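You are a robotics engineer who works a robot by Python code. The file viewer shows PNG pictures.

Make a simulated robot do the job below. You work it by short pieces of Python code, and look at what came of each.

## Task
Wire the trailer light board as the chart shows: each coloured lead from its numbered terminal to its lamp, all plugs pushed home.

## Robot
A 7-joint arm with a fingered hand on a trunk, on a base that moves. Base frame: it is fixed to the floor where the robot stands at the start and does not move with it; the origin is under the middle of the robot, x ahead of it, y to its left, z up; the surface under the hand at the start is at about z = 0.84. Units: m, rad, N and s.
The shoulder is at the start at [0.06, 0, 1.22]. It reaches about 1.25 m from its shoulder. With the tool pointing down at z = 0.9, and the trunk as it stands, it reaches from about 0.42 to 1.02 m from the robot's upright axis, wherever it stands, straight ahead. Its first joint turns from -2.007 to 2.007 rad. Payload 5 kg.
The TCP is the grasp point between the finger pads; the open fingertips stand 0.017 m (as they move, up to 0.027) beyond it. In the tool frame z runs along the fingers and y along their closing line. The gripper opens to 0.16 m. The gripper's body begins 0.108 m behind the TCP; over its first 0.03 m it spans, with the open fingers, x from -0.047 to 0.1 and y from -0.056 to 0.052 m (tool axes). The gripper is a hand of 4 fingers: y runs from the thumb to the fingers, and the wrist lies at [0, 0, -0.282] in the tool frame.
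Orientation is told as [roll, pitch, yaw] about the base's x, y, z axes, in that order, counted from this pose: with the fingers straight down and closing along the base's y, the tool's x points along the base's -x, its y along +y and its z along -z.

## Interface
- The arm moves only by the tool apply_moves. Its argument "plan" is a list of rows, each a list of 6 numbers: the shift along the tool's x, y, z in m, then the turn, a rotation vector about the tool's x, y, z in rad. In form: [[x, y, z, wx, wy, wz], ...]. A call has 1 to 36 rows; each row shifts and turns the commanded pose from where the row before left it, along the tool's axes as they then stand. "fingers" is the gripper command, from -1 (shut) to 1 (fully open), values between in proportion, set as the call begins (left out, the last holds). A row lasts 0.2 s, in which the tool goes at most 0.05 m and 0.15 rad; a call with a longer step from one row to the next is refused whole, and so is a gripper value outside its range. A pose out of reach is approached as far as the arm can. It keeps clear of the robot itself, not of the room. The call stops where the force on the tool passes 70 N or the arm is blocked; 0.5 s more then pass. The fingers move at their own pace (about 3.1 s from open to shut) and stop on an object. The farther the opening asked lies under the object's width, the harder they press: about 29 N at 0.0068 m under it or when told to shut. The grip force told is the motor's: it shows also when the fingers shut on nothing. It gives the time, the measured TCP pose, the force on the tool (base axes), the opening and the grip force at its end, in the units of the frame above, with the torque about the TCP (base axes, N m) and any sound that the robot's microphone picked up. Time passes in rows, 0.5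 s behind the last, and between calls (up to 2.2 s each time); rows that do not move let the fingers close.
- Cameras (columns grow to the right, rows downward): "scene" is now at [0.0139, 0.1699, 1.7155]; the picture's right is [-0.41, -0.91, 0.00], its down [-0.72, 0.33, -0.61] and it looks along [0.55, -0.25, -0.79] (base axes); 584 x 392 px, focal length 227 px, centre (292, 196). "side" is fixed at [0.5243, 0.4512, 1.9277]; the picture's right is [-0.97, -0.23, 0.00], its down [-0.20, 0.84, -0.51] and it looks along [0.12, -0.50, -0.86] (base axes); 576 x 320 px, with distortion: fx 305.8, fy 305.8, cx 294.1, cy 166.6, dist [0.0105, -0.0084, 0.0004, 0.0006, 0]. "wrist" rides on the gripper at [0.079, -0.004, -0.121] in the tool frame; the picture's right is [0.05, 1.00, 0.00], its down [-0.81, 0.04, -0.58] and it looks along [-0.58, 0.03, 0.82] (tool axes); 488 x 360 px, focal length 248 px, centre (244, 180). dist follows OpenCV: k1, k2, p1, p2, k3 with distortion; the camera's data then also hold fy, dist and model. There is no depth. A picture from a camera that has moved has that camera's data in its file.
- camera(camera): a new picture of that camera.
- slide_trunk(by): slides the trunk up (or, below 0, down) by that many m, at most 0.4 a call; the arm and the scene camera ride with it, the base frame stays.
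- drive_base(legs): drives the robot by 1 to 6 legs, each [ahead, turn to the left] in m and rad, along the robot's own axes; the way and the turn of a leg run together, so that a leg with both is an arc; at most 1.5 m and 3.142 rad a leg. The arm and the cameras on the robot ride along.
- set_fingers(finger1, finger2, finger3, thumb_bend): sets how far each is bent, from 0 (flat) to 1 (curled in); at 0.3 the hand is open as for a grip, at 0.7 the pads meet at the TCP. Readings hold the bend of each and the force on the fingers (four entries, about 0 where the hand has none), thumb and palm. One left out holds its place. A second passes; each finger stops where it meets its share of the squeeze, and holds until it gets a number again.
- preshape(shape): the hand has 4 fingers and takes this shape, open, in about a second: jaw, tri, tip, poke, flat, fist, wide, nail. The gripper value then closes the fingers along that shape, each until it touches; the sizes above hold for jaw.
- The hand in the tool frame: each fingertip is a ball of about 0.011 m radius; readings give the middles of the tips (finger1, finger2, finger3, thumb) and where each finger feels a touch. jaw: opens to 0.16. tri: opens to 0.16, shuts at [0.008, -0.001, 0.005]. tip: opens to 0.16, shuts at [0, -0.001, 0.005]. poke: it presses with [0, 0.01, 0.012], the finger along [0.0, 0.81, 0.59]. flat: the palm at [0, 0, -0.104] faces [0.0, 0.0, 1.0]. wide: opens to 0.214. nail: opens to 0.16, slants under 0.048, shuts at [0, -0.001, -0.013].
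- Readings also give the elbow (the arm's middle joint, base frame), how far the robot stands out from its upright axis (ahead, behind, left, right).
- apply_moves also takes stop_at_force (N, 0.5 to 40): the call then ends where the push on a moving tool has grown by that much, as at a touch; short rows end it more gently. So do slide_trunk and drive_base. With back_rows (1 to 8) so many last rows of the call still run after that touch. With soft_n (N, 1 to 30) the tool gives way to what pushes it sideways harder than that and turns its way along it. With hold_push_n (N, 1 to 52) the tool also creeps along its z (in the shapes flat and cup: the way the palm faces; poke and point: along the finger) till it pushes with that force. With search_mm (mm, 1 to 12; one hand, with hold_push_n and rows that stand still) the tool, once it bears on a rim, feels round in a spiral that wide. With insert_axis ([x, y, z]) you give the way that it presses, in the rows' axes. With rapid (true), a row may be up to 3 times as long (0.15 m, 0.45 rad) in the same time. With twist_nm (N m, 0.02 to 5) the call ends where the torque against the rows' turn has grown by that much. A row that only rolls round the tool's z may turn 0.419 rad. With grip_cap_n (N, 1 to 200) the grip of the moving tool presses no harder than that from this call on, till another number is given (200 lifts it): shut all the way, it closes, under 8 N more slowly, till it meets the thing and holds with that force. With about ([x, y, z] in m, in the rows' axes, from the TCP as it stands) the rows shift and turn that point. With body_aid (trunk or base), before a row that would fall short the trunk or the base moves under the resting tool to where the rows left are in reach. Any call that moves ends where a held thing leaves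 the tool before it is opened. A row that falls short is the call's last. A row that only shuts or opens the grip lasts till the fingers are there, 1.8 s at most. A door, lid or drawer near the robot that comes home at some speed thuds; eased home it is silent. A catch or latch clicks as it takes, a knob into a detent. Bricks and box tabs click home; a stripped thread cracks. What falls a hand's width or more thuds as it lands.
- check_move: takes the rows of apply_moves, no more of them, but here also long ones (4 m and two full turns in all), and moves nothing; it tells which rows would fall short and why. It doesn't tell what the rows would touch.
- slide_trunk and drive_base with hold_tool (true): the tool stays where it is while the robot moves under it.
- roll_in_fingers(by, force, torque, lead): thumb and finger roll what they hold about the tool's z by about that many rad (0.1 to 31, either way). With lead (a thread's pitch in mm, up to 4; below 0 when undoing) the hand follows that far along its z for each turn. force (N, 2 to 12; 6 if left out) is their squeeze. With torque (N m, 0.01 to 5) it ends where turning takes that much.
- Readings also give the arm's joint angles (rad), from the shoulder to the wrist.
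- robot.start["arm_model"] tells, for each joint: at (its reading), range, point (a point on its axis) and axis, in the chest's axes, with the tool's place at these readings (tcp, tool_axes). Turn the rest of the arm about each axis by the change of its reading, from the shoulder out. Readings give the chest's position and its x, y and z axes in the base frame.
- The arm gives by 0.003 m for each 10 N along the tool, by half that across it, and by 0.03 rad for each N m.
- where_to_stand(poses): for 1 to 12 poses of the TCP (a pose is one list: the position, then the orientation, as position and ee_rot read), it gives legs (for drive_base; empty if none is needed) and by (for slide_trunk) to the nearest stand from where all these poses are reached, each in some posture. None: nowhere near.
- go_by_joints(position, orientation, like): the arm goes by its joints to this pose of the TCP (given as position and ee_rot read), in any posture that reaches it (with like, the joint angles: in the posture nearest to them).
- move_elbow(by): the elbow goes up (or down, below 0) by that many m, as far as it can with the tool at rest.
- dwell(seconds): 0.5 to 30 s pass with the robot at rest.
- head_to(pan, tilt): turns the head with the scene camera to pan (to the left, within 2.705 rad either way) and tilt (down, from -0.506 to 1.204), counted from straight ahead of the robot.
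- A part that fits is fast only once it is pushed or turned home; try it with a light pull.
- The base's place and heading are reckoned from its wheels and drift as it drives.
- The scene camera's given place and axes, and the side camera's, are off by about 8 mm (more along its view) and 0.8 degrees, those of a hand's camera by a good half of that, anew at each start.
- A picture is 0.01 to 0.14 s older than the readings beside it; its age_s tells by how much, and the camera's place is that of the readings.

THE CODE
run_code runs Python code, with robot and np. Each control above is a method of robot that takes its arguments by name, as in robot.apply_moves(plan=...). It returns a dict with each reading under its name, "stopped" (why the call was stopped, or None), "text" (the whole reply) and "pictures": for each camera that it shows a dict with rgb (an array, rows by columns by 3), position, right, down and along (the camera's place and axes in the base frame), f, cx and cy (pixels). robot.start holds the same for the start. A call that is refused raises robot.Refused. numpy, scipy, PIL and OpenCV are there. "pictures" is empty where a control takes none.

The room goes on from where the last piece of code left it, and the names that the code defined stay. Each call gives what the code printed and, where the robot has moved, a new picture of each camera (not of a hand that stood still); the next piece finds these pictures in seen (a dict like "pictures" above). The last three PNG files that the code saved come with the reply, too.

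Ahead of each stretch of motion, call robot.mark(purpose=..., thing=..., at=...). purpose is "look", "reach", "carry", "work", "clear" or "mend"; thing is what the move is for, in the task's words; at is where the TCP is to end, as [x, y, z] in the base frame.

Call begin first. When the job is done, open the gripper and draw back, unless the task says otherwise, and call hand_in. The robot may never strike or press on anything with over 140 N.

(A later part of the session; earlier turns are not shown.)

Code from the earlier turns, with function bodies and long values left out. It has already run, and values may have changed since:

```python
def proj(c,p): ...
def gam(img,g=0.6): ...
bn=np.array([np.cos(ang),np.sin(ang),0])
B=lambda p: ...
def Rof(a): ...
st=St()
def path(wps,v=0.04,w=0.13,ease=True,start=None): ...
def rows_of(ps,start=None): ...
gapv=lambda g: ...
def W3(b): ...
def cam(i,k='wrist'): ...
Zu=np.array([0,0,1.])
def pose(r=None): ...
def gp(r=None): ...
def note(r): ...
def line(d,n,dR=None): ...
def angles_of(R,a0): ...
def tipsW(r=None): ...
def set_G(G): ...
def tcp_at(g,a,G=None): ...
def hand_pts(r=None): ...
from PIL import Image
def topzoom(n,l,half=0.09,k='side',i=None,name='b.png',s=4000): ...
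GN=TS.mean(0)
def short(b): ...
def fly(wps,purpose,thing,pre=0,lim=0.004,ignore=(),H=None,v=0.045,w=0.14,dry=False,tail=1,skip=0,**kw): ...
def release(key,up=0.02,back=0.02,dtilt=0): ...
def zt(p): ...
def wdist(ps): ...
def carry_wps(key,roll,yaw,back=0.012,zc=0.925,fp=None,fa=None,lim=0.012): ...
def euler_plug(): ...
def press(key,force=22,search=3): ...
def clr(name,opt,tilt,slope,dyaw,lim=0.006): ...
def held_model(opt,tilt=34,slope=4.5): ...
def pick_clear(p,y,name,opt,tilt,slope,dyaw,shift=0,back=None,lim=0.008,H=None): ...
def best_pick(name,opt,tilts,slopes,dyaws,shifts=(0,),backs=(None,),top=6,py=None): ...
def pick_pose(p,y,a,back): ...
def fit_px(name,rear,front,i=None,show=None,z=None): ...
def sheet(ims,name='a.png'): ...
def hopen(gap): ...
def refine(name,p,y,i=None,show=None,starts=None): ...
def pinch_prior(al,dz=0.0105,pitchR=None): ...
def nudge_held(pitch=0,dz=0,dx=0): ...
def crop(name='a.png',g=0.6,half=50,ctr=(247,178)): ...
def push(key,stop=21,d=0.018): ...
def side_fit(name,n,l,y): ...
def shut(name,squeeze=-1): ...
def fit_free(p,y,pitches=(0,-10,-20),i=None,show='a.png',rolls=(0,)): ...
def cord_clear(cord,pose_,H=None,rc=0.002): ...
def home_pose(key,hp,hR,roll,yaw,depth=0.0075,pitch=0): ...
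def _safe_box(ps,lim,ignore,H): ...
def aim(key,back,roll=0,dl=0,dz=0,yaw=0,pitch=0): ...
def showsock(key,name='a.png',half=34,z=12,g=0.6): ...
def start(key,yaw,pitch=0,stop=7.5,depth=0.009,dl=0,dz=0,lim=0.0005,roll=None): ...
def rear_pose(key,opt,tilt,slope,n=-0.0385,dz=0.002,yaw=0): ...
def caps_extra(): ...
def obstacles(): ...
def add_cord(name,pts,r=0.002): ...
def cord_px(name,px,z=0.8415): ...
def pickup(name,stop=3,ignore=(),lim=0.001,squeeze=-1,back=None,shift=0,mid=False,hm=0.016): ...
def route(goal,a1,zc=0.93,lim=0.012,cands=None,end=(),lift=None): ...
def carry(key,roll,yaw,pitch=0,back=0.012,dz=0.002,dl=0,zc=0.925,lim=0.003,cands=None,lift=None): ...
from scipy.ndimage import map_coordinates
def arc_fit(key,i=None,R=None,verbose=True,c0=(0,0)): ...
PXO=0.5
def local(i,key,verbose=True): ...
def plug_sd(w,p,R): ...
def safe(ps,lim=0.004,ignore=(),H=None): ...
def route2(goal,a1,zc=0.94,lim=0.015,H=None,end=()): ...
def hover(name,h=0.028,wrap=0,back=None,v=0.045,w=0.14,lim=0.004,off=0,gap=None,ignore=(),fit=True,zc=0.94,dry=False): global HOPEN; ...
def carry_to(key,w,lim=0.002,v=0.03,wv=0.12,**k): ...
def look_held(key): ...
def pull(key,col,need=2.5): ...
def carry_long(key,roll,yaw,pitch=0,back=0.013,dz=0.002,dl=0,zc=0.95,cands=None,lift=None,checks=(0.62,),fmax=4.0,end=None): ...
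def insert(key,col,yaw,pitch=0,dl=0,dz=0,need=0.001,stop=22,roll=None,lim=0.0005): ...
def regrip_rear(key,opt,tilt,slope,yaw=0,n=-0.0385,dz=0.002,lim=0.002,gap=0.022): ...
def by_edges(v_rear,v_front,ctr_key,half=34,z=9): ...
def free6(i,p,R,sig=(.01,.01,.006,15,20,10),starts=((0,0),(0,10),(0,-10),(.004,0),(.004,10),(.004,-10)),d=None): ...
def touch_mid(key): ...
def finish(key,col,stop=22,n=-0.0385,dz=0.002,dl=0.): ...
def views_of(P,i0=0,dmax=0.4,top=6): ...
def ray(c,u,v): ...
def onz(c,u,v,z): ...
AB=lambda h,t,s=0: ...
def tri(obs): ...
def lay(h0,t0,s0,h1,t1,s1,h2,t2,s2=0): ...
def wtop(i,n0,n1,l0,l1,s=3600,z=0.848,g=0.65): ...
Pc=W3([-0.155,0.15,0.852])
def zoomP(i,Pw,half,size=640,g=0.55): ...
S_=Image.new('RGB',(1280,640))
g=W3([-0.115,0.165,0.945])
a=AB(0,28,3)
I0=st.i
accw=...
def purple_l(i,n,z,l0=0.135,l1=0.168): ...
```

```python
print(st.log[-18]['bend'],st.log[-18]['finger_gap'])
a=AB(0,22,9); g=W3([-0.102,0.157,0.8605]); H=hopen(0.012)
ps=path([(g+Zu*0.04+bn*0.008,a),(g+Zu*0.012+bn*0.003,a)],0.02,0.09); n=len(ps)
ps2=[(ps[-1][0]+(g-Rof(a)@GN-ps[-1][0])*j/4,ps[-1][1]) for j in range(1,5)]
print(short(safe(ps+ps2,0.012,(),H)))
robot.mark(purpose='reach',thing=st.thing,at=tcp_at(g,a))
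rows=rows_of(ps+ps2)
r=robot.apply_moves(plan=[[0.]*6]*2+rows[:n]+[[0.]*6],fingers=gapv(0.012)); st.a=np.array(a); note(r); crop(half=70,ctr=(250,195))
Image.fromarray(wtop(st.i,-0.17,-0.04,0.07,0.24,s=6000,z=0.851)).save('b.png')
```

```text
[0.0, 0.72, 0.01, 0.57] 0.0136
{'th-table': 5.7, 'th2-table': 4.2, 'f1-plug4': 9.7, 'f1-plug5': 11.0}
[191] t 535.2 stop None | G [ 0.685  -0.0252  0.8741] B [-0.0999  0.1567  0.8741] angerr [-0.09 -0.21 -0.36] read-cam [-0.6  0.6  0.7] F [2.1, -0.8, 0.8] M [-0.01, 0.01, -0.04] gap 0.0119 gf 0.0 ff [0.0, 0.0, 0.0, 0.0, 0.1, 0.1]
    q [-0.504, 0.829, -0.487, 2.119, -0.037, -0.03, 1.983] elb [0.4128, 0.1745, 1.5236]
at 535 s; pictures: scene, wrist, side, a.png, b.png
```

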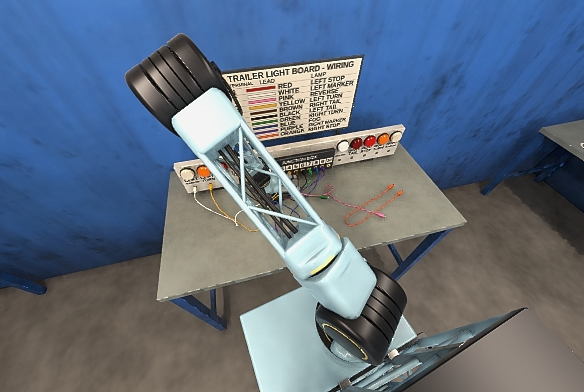

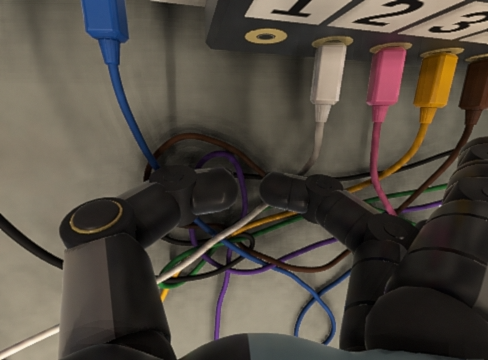

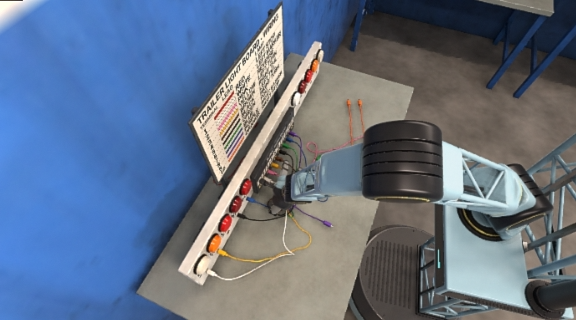

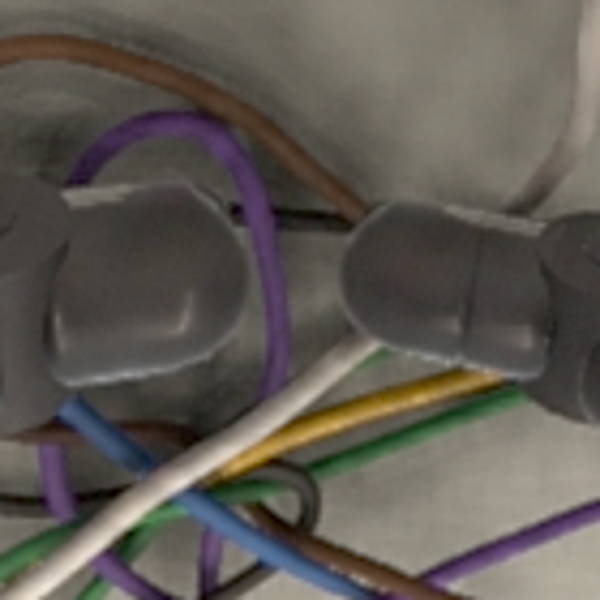

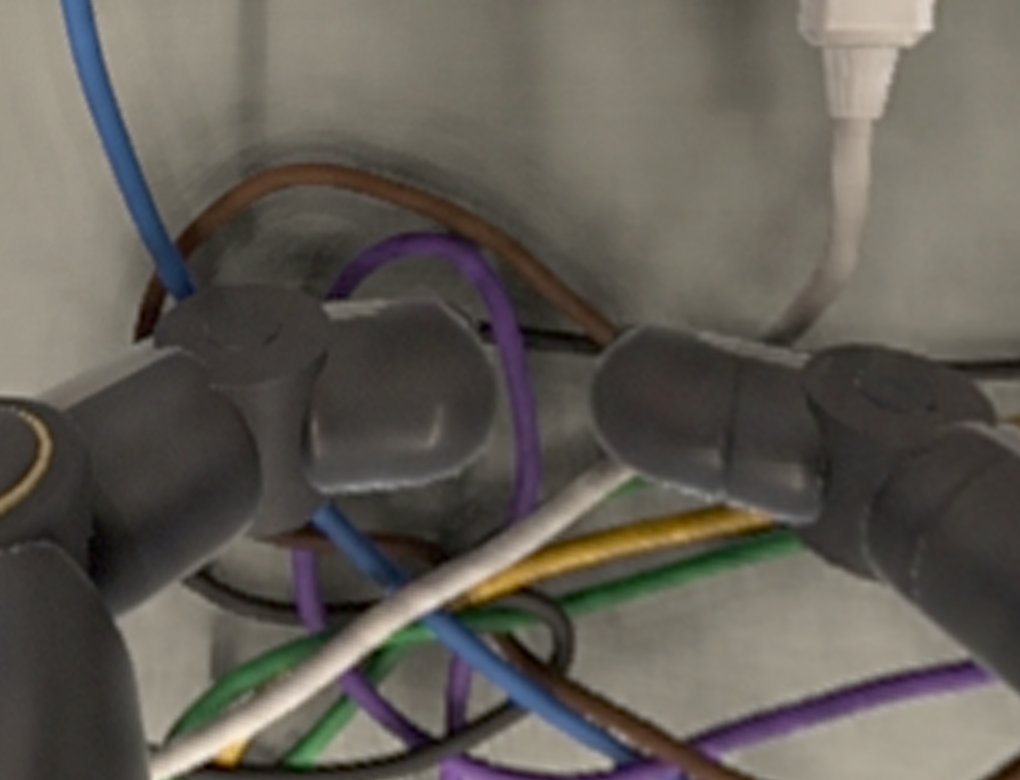

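```python
g=W3([-0.1015,0.1565,0.860]); r=robot.apply_moves(plan=line(g-gp(),4)+[[0.]*6],stop_at_force=4); note(r); crop(half=50,ctr=(250,190)); print((tipsW()[:,2]-0.84).round(4))
```

```text
[192] t 536.7 stop None | G [ 0.6824 -0.0252  0.8589] B [-0.1025  0.1562  0.8589] angerr [ 0.05 -0.19 -0.51] read-cam [-1.7  2.   1.3] F [3.3, -0.2, 4.8] M [0.14, -0.03, -0.09] gap 0.012 gf 0.1 ff [0.1, 0.0, 0.0, 0.0, 0.0, 0.0]
    q [-0.497, 0.855, -0.476, 2.117, -0.026, -0.052, 1.984] elb [0.4225, 0.1778, 1.5153]
[0.0603 0.0222 0.0378 0.0158]
at 537 s; pictures: scene, wrist, side, a.png
```

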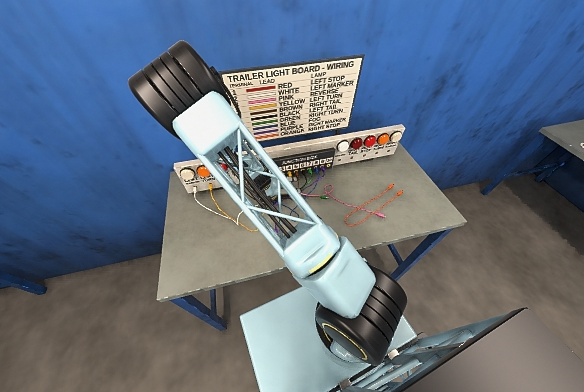

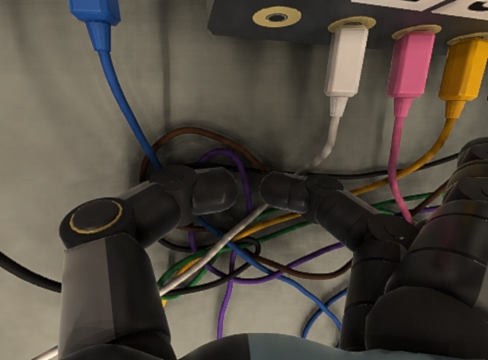

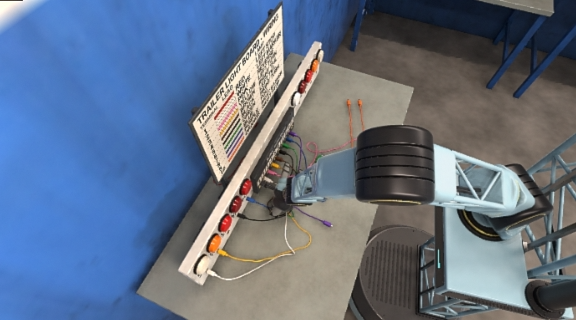

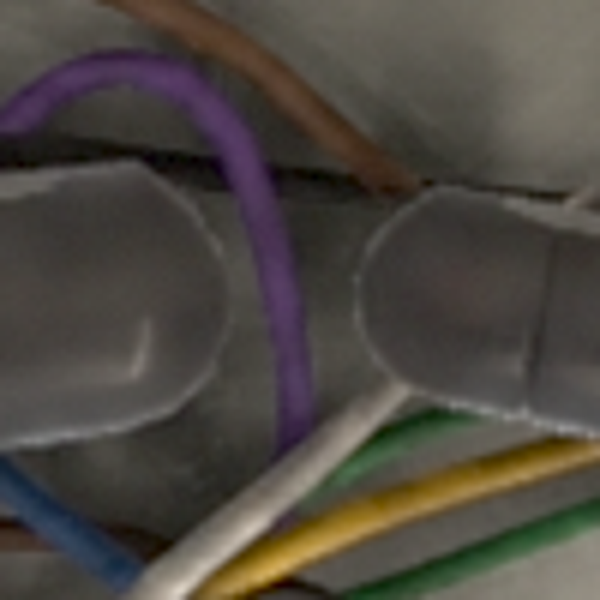

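```python
r=robot.apply_moves(plan=[[0.]*6]*2,fingers=-1); print(r['grasp_force'],r['bend'],r['fingertips'],r['force'])
r=robot.set_fingers(finger1=0,finger3=0); note(r); print(r['fingertips']); crop(half=50,ctr=(250,190),name='b.png')
robot.mark(purpose='carry',thing=st.thing,at=[float(x) for x in pose()[0]+Zu*0.022+bn*0.01])
r=robot.apply_moves(plan=line(Zu*0.022+bn*0.01,4)+[[0.]*6],stop_at_force=9); note(r); crop(half=80,ctr=(250,200))
```

```text
20.4 [0.02, 0.75, 0.02, 0.83] [[0.0297, 0.1247, -0.0153], [0.0004, 0.0079, -0.0098], [-0.0302, 0.1256, -0.0149], [0.0005, -0.0115, -0.0124]] [2.2, -0.1, 3.4]
[193] t 539.0 stop None | G [ 0.6819 -0.0252  0.8585] B [-0.103   0.1561  0.8585] angerr [-0.02 -0.13 -0.43] read-cam [-1.6  2.   1.3] F [1.9, -0.9, 2.8] M [0.02, 0.0, -0.05] gap 0.1249 gf 0.0 ff [0.0, 0.0, 0.1, 0.0, 0.0, 0.0]
    q [-0.499, 0.855, -0.478, 2.119, -0.026, -0.054, 1.983] elb [0.4225, 0.1778, 1.5153]
    ['mean force: [1.76, 0.19, 2.7]']
[[0.0298, 0.1258, -0.0152], [-0.0001, 0.0069, -0.0093], [-0.0297, 0.1258, -0.0158], [-0.0003, -0.0108, -0.0131]]
[194] t 540.4 stop None | G [ 0.6932 -0.0287  0.8816] B [-0.0912  0.1546  0.8816] angerr [-0.05 -0.22 -0.29] read-cam [-2.2  2.3  0.4] F [-0.5, 0.0, -1.0] M [-0.02, -0.01, 0.01] gap 0.125 gf 0.1 ff [0.0, 0.1, 0.1, 0.0, 0.1, 0.1]
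    q [-0.496, 0.819, -0.487, 2.103, -0.031, -0.005, 1.963] elb [0.4125, 0.1711, 1.5298]
at 540 s; pictures: scene, wrist, side, b.png, a.png
```

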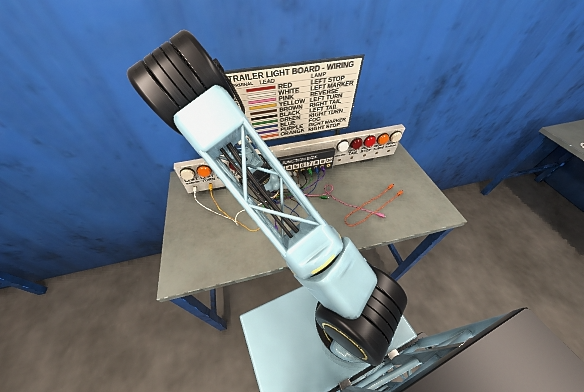

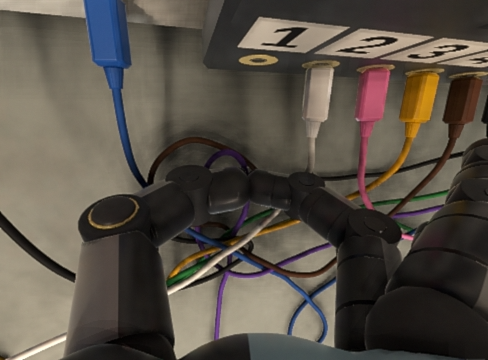

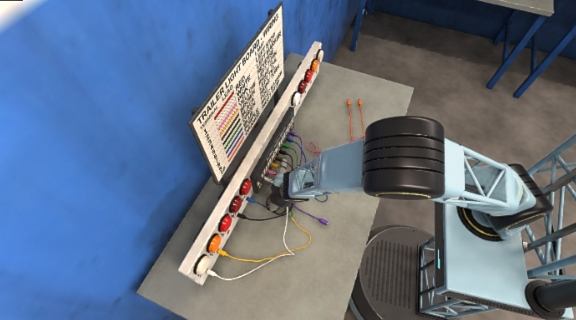

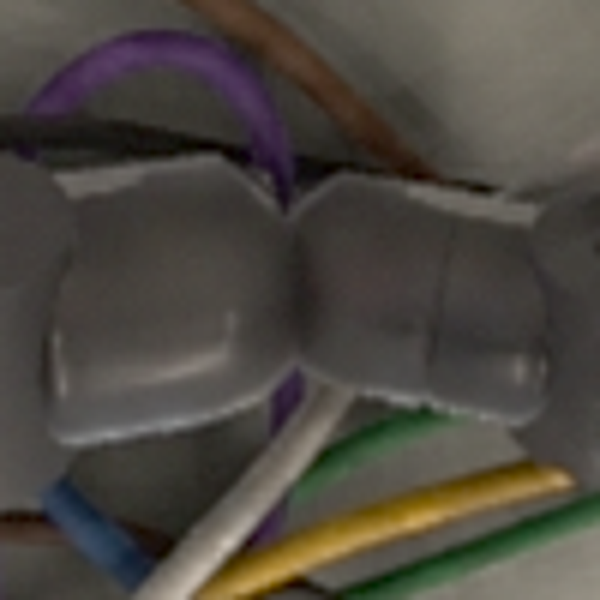

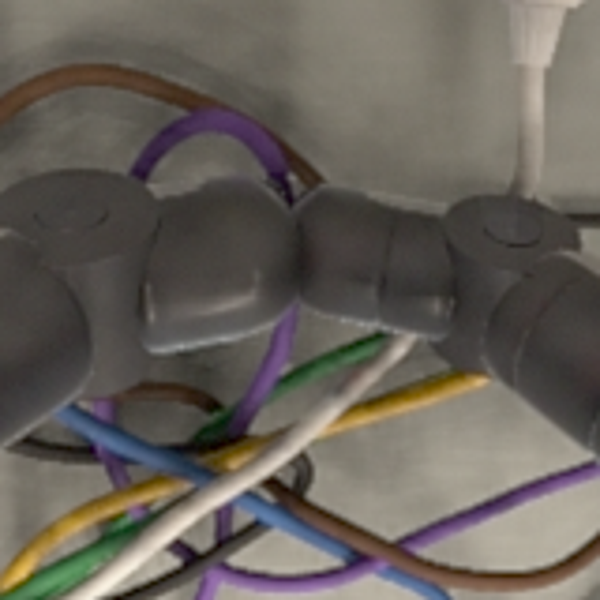

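```python
def draw(goal,a=None,stop=4,v=0.012,zoom=(-0.33,-0.02,0.0,0.36)):
    a=st.a if a is None else a; ps=path([(W3(goal),a)],v,0.06,ease=False); bad=safe(ps,0.004)
    if bad: print('NOT MOVED',bad); raise SystemExit
    robot.mark(purpose='carry',thing=st.thing,at=[float(x) for x in ps[-1][0]])
    r=robot.apply_moves(plan=rows_of(ps)+[[0.]*6],stop_at_force=stop,fingers=-1); st.a=np.array(a); note(r); st.a=angles_of(pose()[1],a)
    Image.fromarray(gam(cam(st.i)['rgb'],0.6)).resize((1220,900),Image.BICUBIC,box=(90,130,400,359)).save('a.png'); topzoom(-0.19,0.15,half=0.16,s=2400)
draw((-0.078,0.162,0.95),AB(0,24,9))
```

```text
[195] t 543.7 stop None | G [ 0.706  -0.0203  0.9491] B [-0.08    0.1651  0.9491] angerr [-0.27  0.25  0.42] read-cam [-1.5  1.5  1.7] F [0.2, -0.1, -0.8] M [-0.01, -0.03, -0.02] gap 0.0003 gf 28.8 ff [0.1, 0.1, 0.0, 0.1, 0.1, 0.0]
    q [-0.553, 0.707, -0.55, 2.101, -0.035, 0.082, 1.927] elb [0.3719, 0.1669, 1.5692]
at 544 s; pictures: scene, wrist, side, a.png, b.png
```

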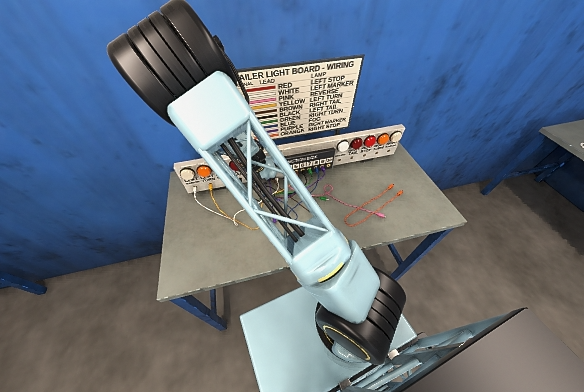

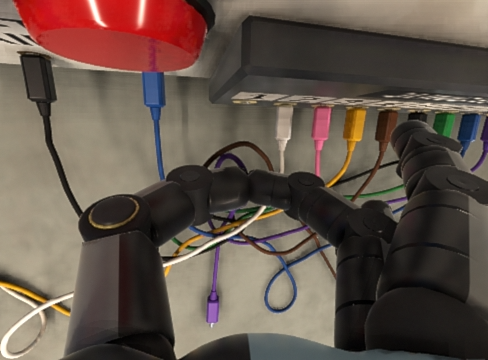

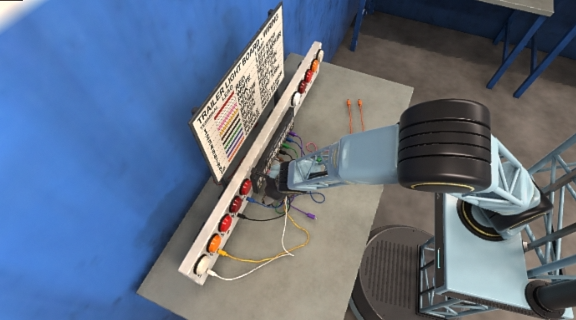

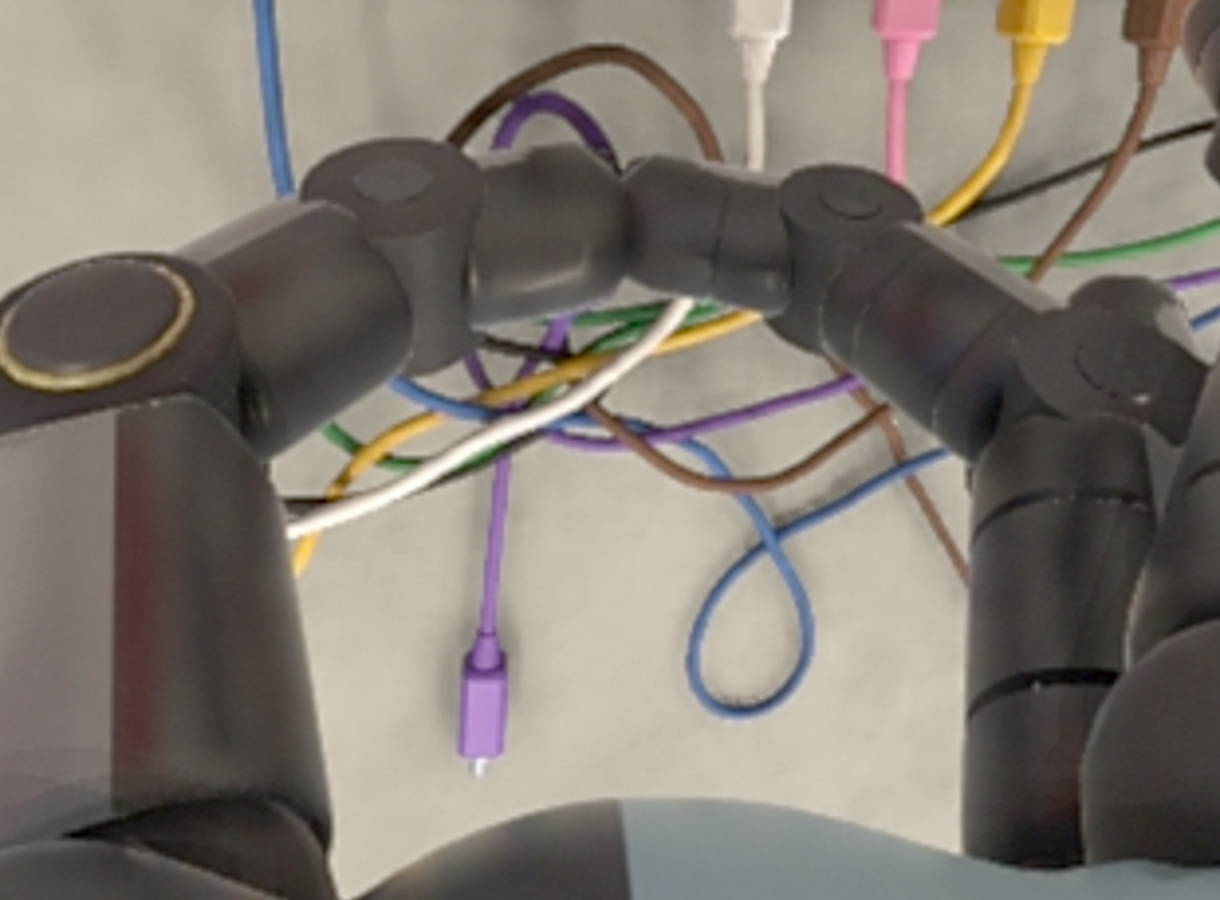

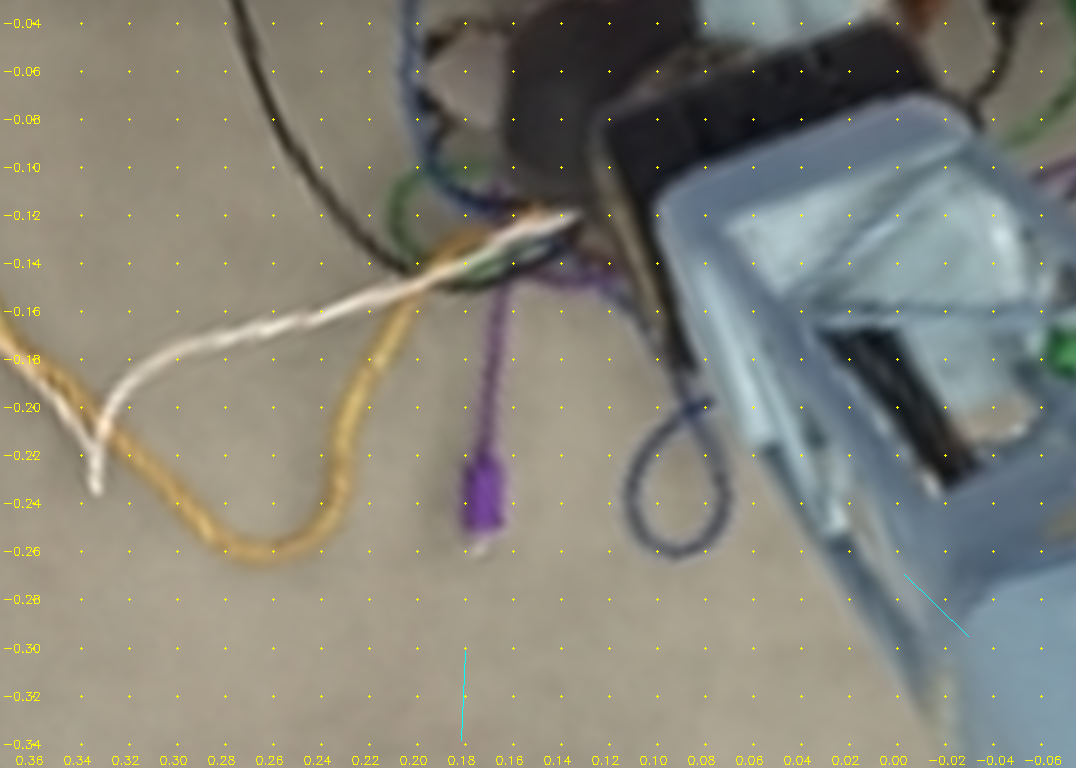

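```python
draw((-0.075,0.165,1.025),AB(0,28,10),stop=3.5)
```

```text
[196] t 547.8 stop None | G [ 0.712  -0.0236  1.0267] B [-0.0735  0.1628  1.0267] angerr [-0.06  0.   -0.04] read-cam [-0.3  1.2 -1.3] F [-0.1, 0.3, -1.5] M [-0.01, 0.01, 0.02] gap 0.0003 gf 28.7 ff [0.0, 0.1, 0.1, 0.0, 0.0, 0.1]
    q [-0.672, 0.602, -0.688, 2.129, -0.04, 0.117, 1.911] elb [0.3195, 0.1711, 1.6108]
at 548 s; pictures: scene, wrist, side, a.png, b.png
```

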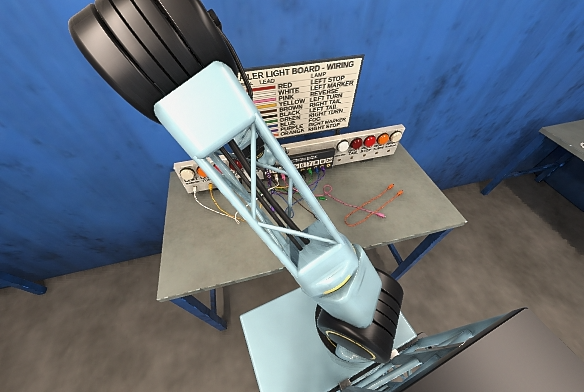

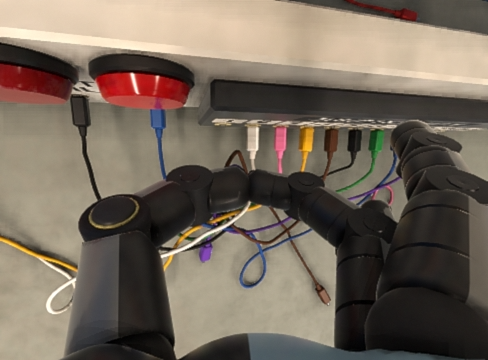

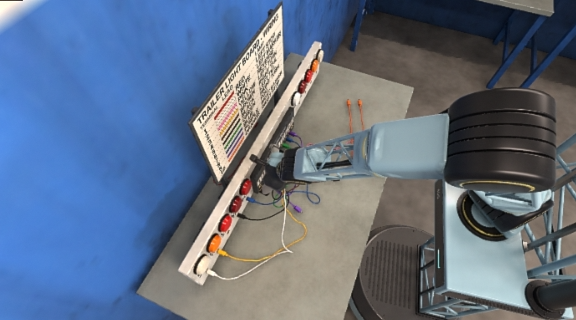

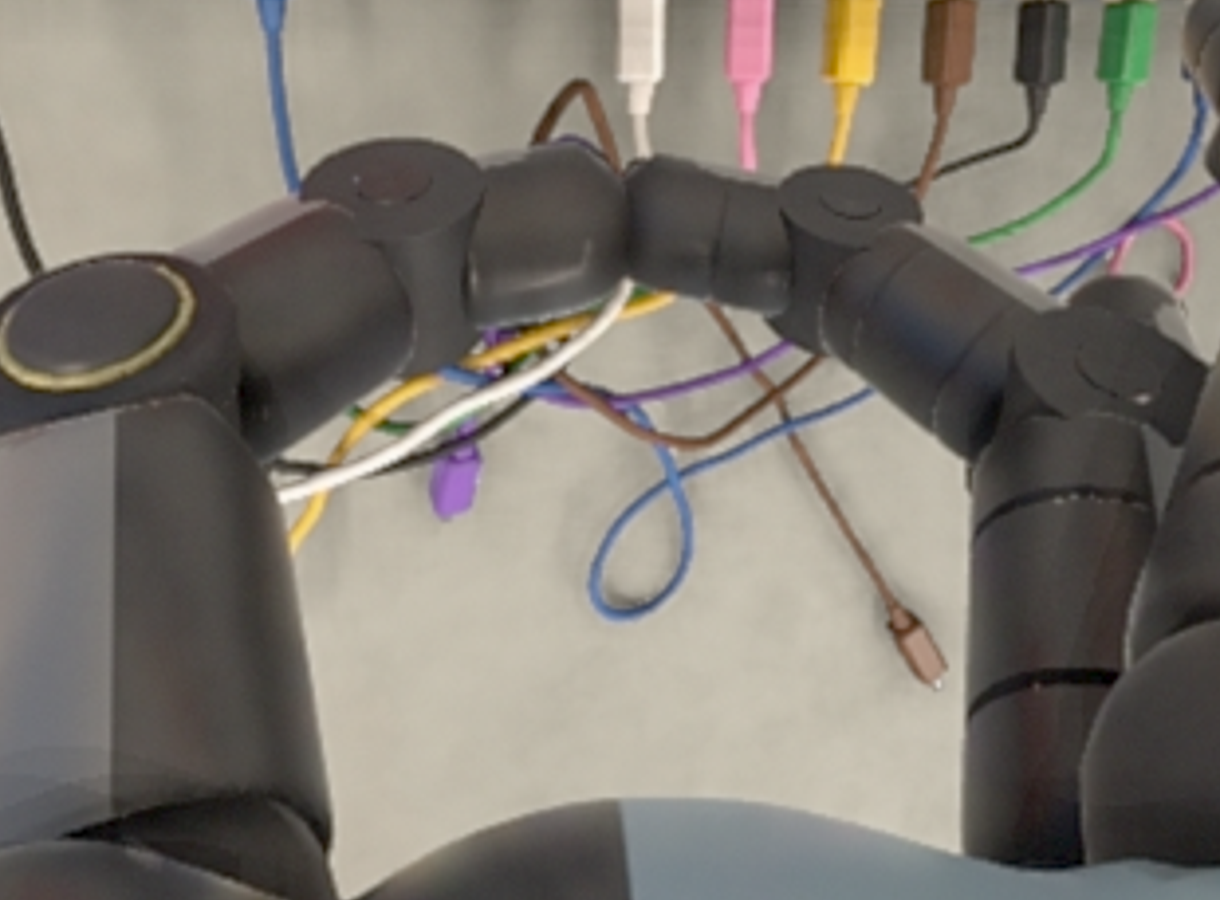

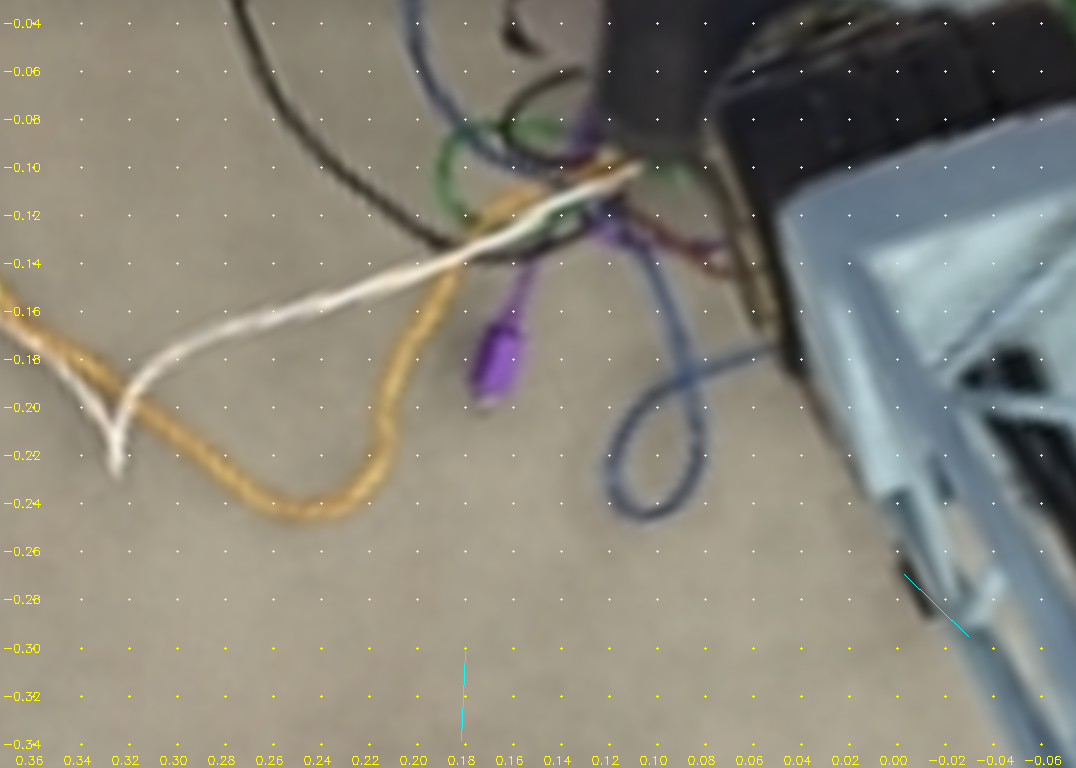

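```python
draw((-0.075,0.165,1.085),AB(0,32,12),stop=3.5)
Image.fromarray(cam(st.i,'side')['rgb']).resize((1100,1000),Image.BICUBIC,box=(230,140,340,240)).save('b.png')
```

```text
[197] t 550.8 stop None | G [ 0.7108 -0.022   1.0848] B [-0.075   0.1642  1.0848] angerr [ 0.1  -0.04 -0.31] read-cam [-0.7  1.5 -0. ] F [-0.1, 0.1, -2.0] M [0.0, -0.01, 0.03] gap 0.0003 gf 29.3 ff [0.0, 0.1, 0.0, 0.1, 0.0, 0.0]
    q [-0.841, 0.55, -0.864, 2.15, -0.058, 0.14, 1.922] elb [0.2756, 0.1897, 1.6275]
at 551 s; pictures: scene, wrist, side, a.png, b.png
```

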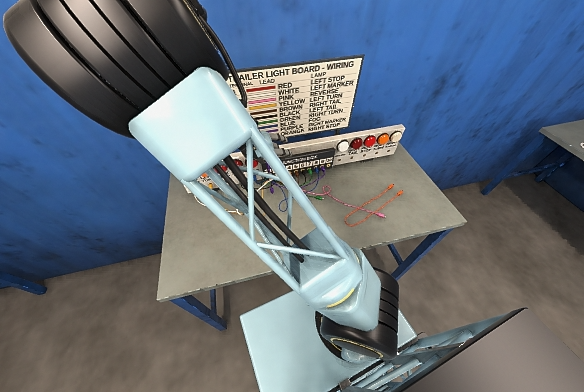

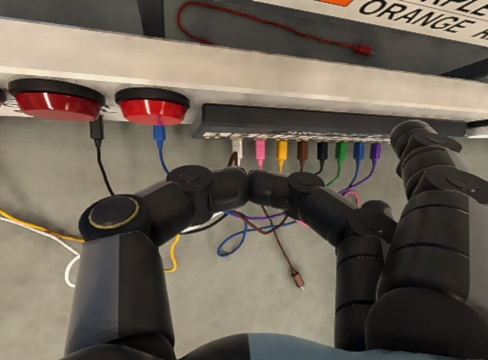

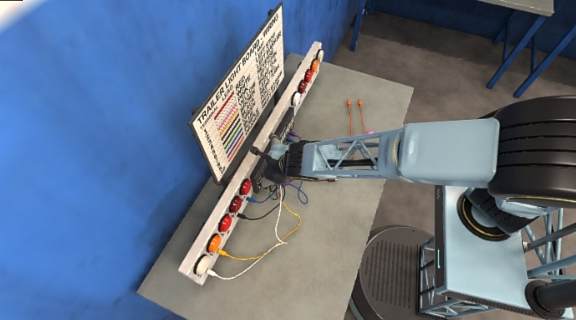

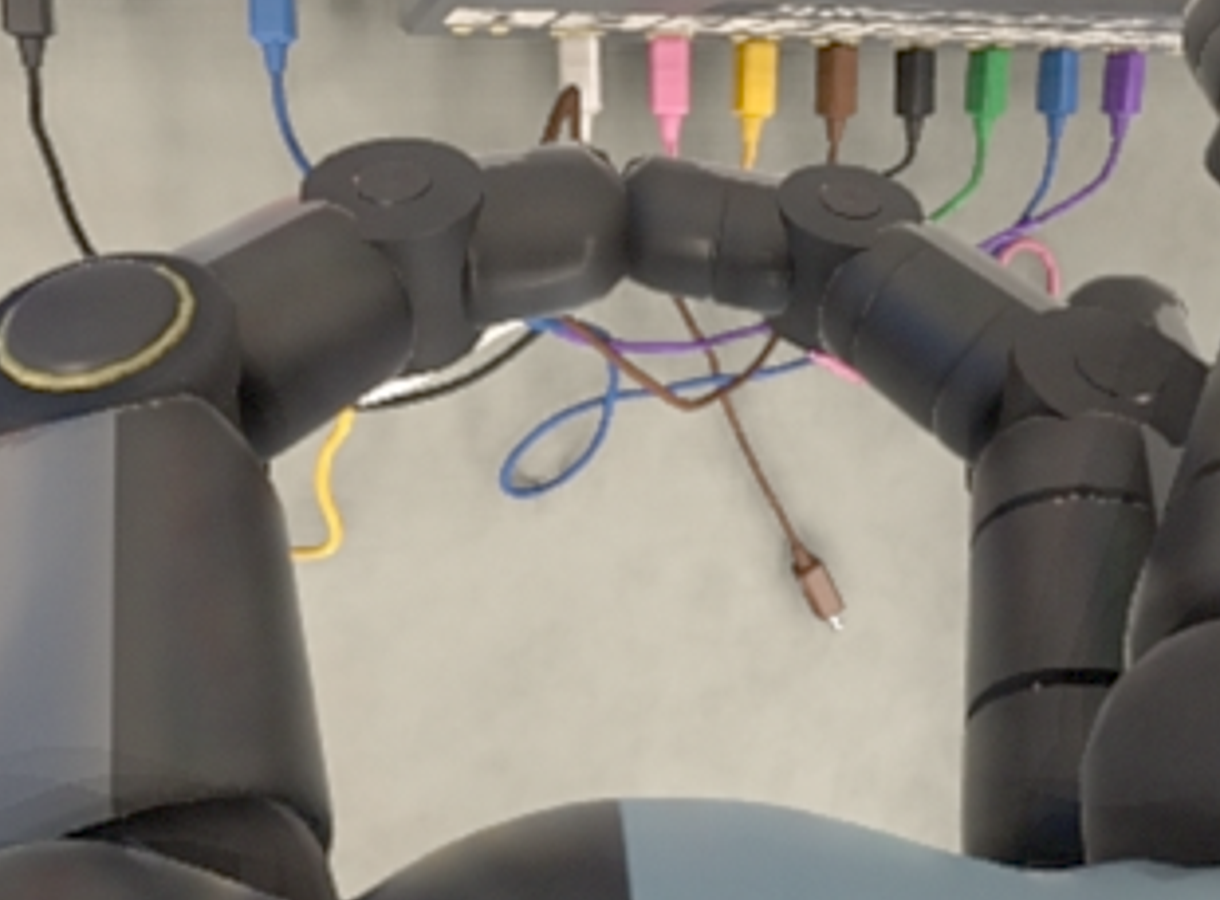

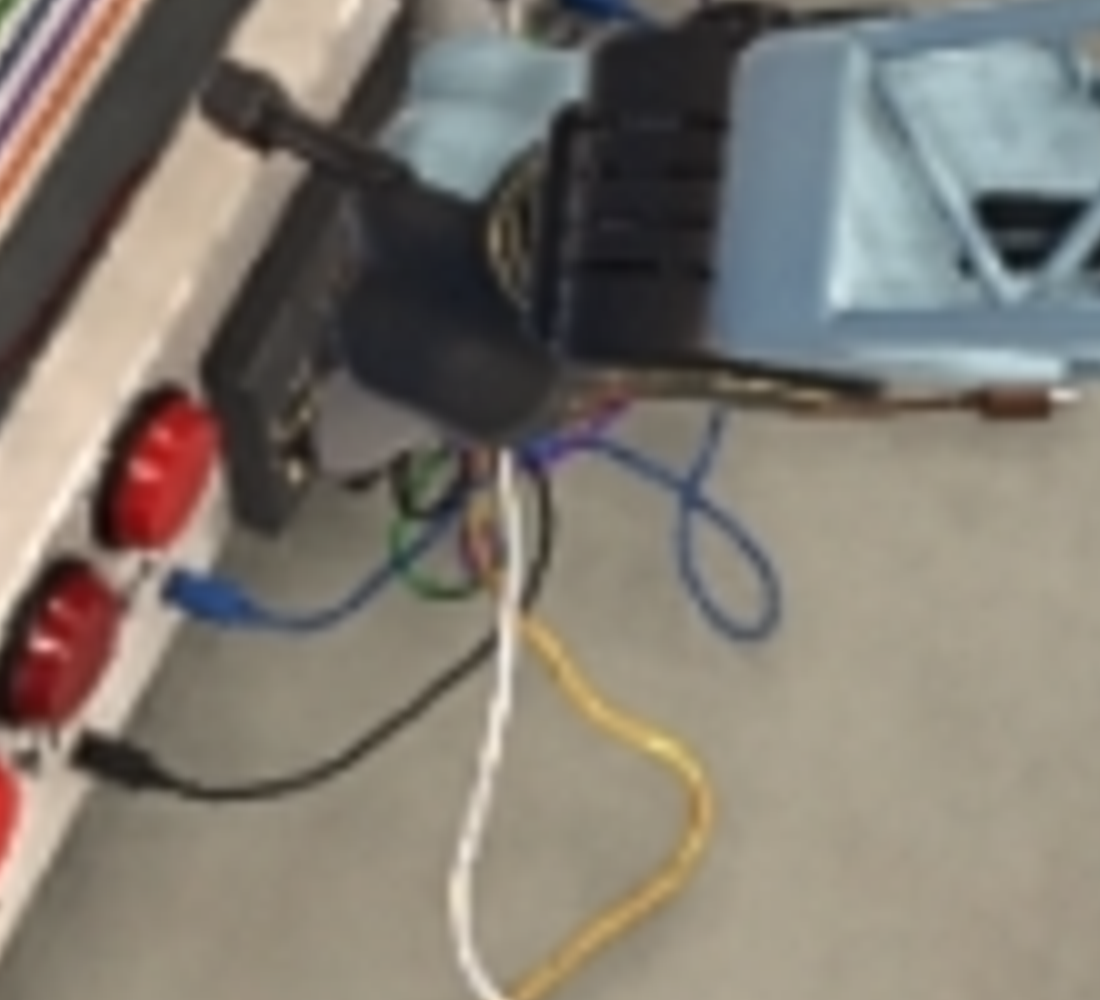

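```python
IRED=st.i
draw((-0.07,0.16,1.125),AB(0,50,12),stop=3.5)
Image.fromarray(cam(st.i,'side')['rgb']).resize((1100,1000),Image.BICUBIC,box=(230,140,340,240)).save('b.png')
```

```text
[198] t 553.6 stop None | G [ 0.7139 -0.0264  1.1252] B [-0.0712  0.1604  1.1252] angerr [-0.2  -0.12  0.19] read-cam [-2.   1.1 -0.1] F [-0.7, -0.3, -2.5] M [-0.01, 0.04, -0.04] gap 0.0003 gf 28.9 ff [0.0, 0.1, 0.0, 0.0, 0.1, 0.1]
    q [-1.063, 0.618, -1.112, 2.307, -0.045, -0.253, 1.991] elb [0.2418, 0.2468, 1.6105]
at 554 s; pictures: scene, wrist, side, a.png, b.png
```

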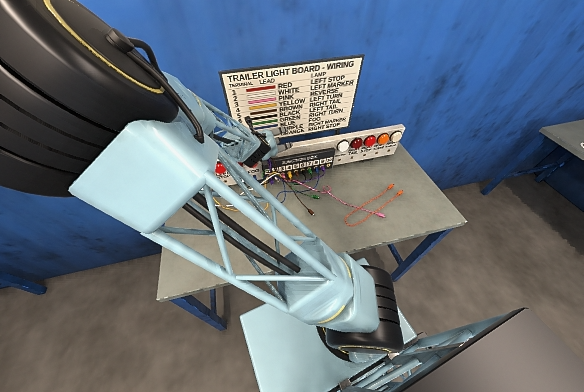

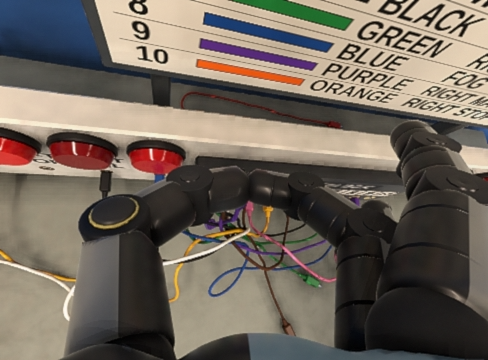

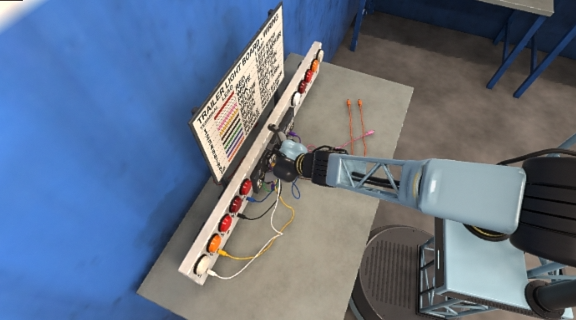

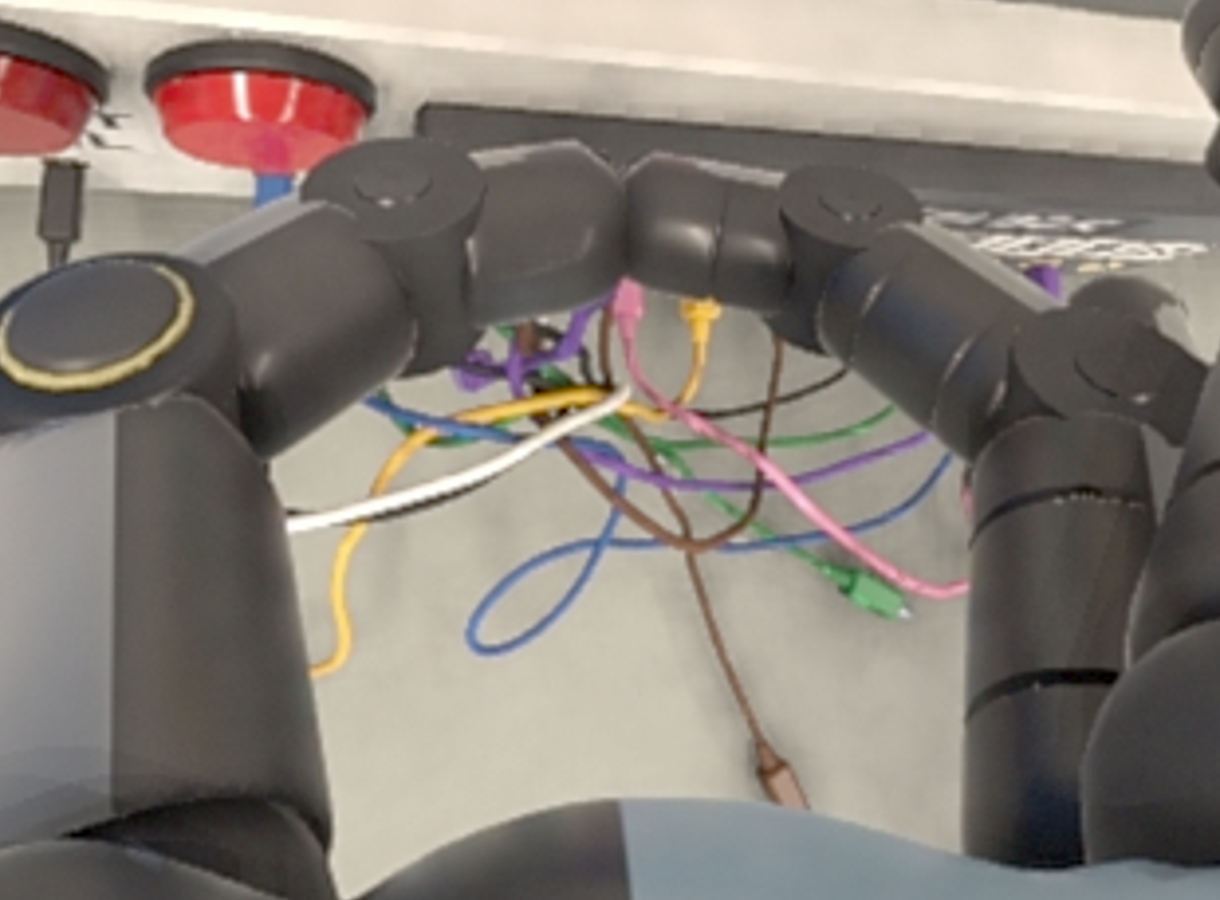

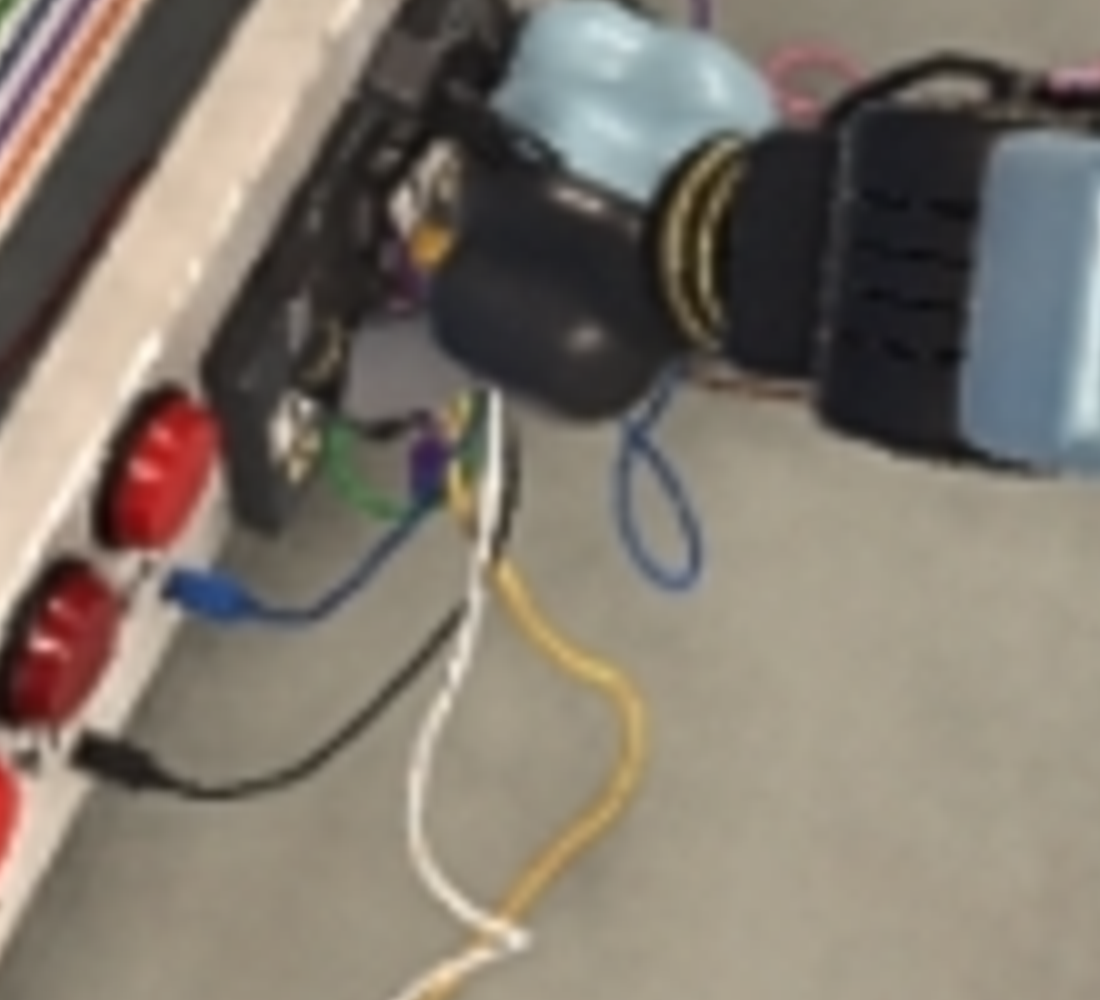

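```python
def avg(k,n=8): return np.mean([robot.camera(camera=k)['pictures'][k]['rgb'].astype(float) for _ in range(n)],0).astype(np.uint8)
Image.fromarray(gam(avg('wrist'),0.5)).resize((1400,840),Image.LANCZOS,box=(175,195,275,255)).save('a.png')
Image.fromarray(gam(avg('side'),0.6)).resize((1000,1000),Image.LANCZOS,box=(252,165,292,205)).save('b.png')
Image.fromarray(gam(avg('scene'),0.7)).resize((1200,900),Image.LANCZOS,box=(225,140,325,215)).save('c.png')
print(B(tri([('side',272.8,186.5),('wrist',210.5,224)])))
```

```text
[-0.0734  0.1484  0.9182]
at 554 s; pictures: a.png, b.png, c.png
```

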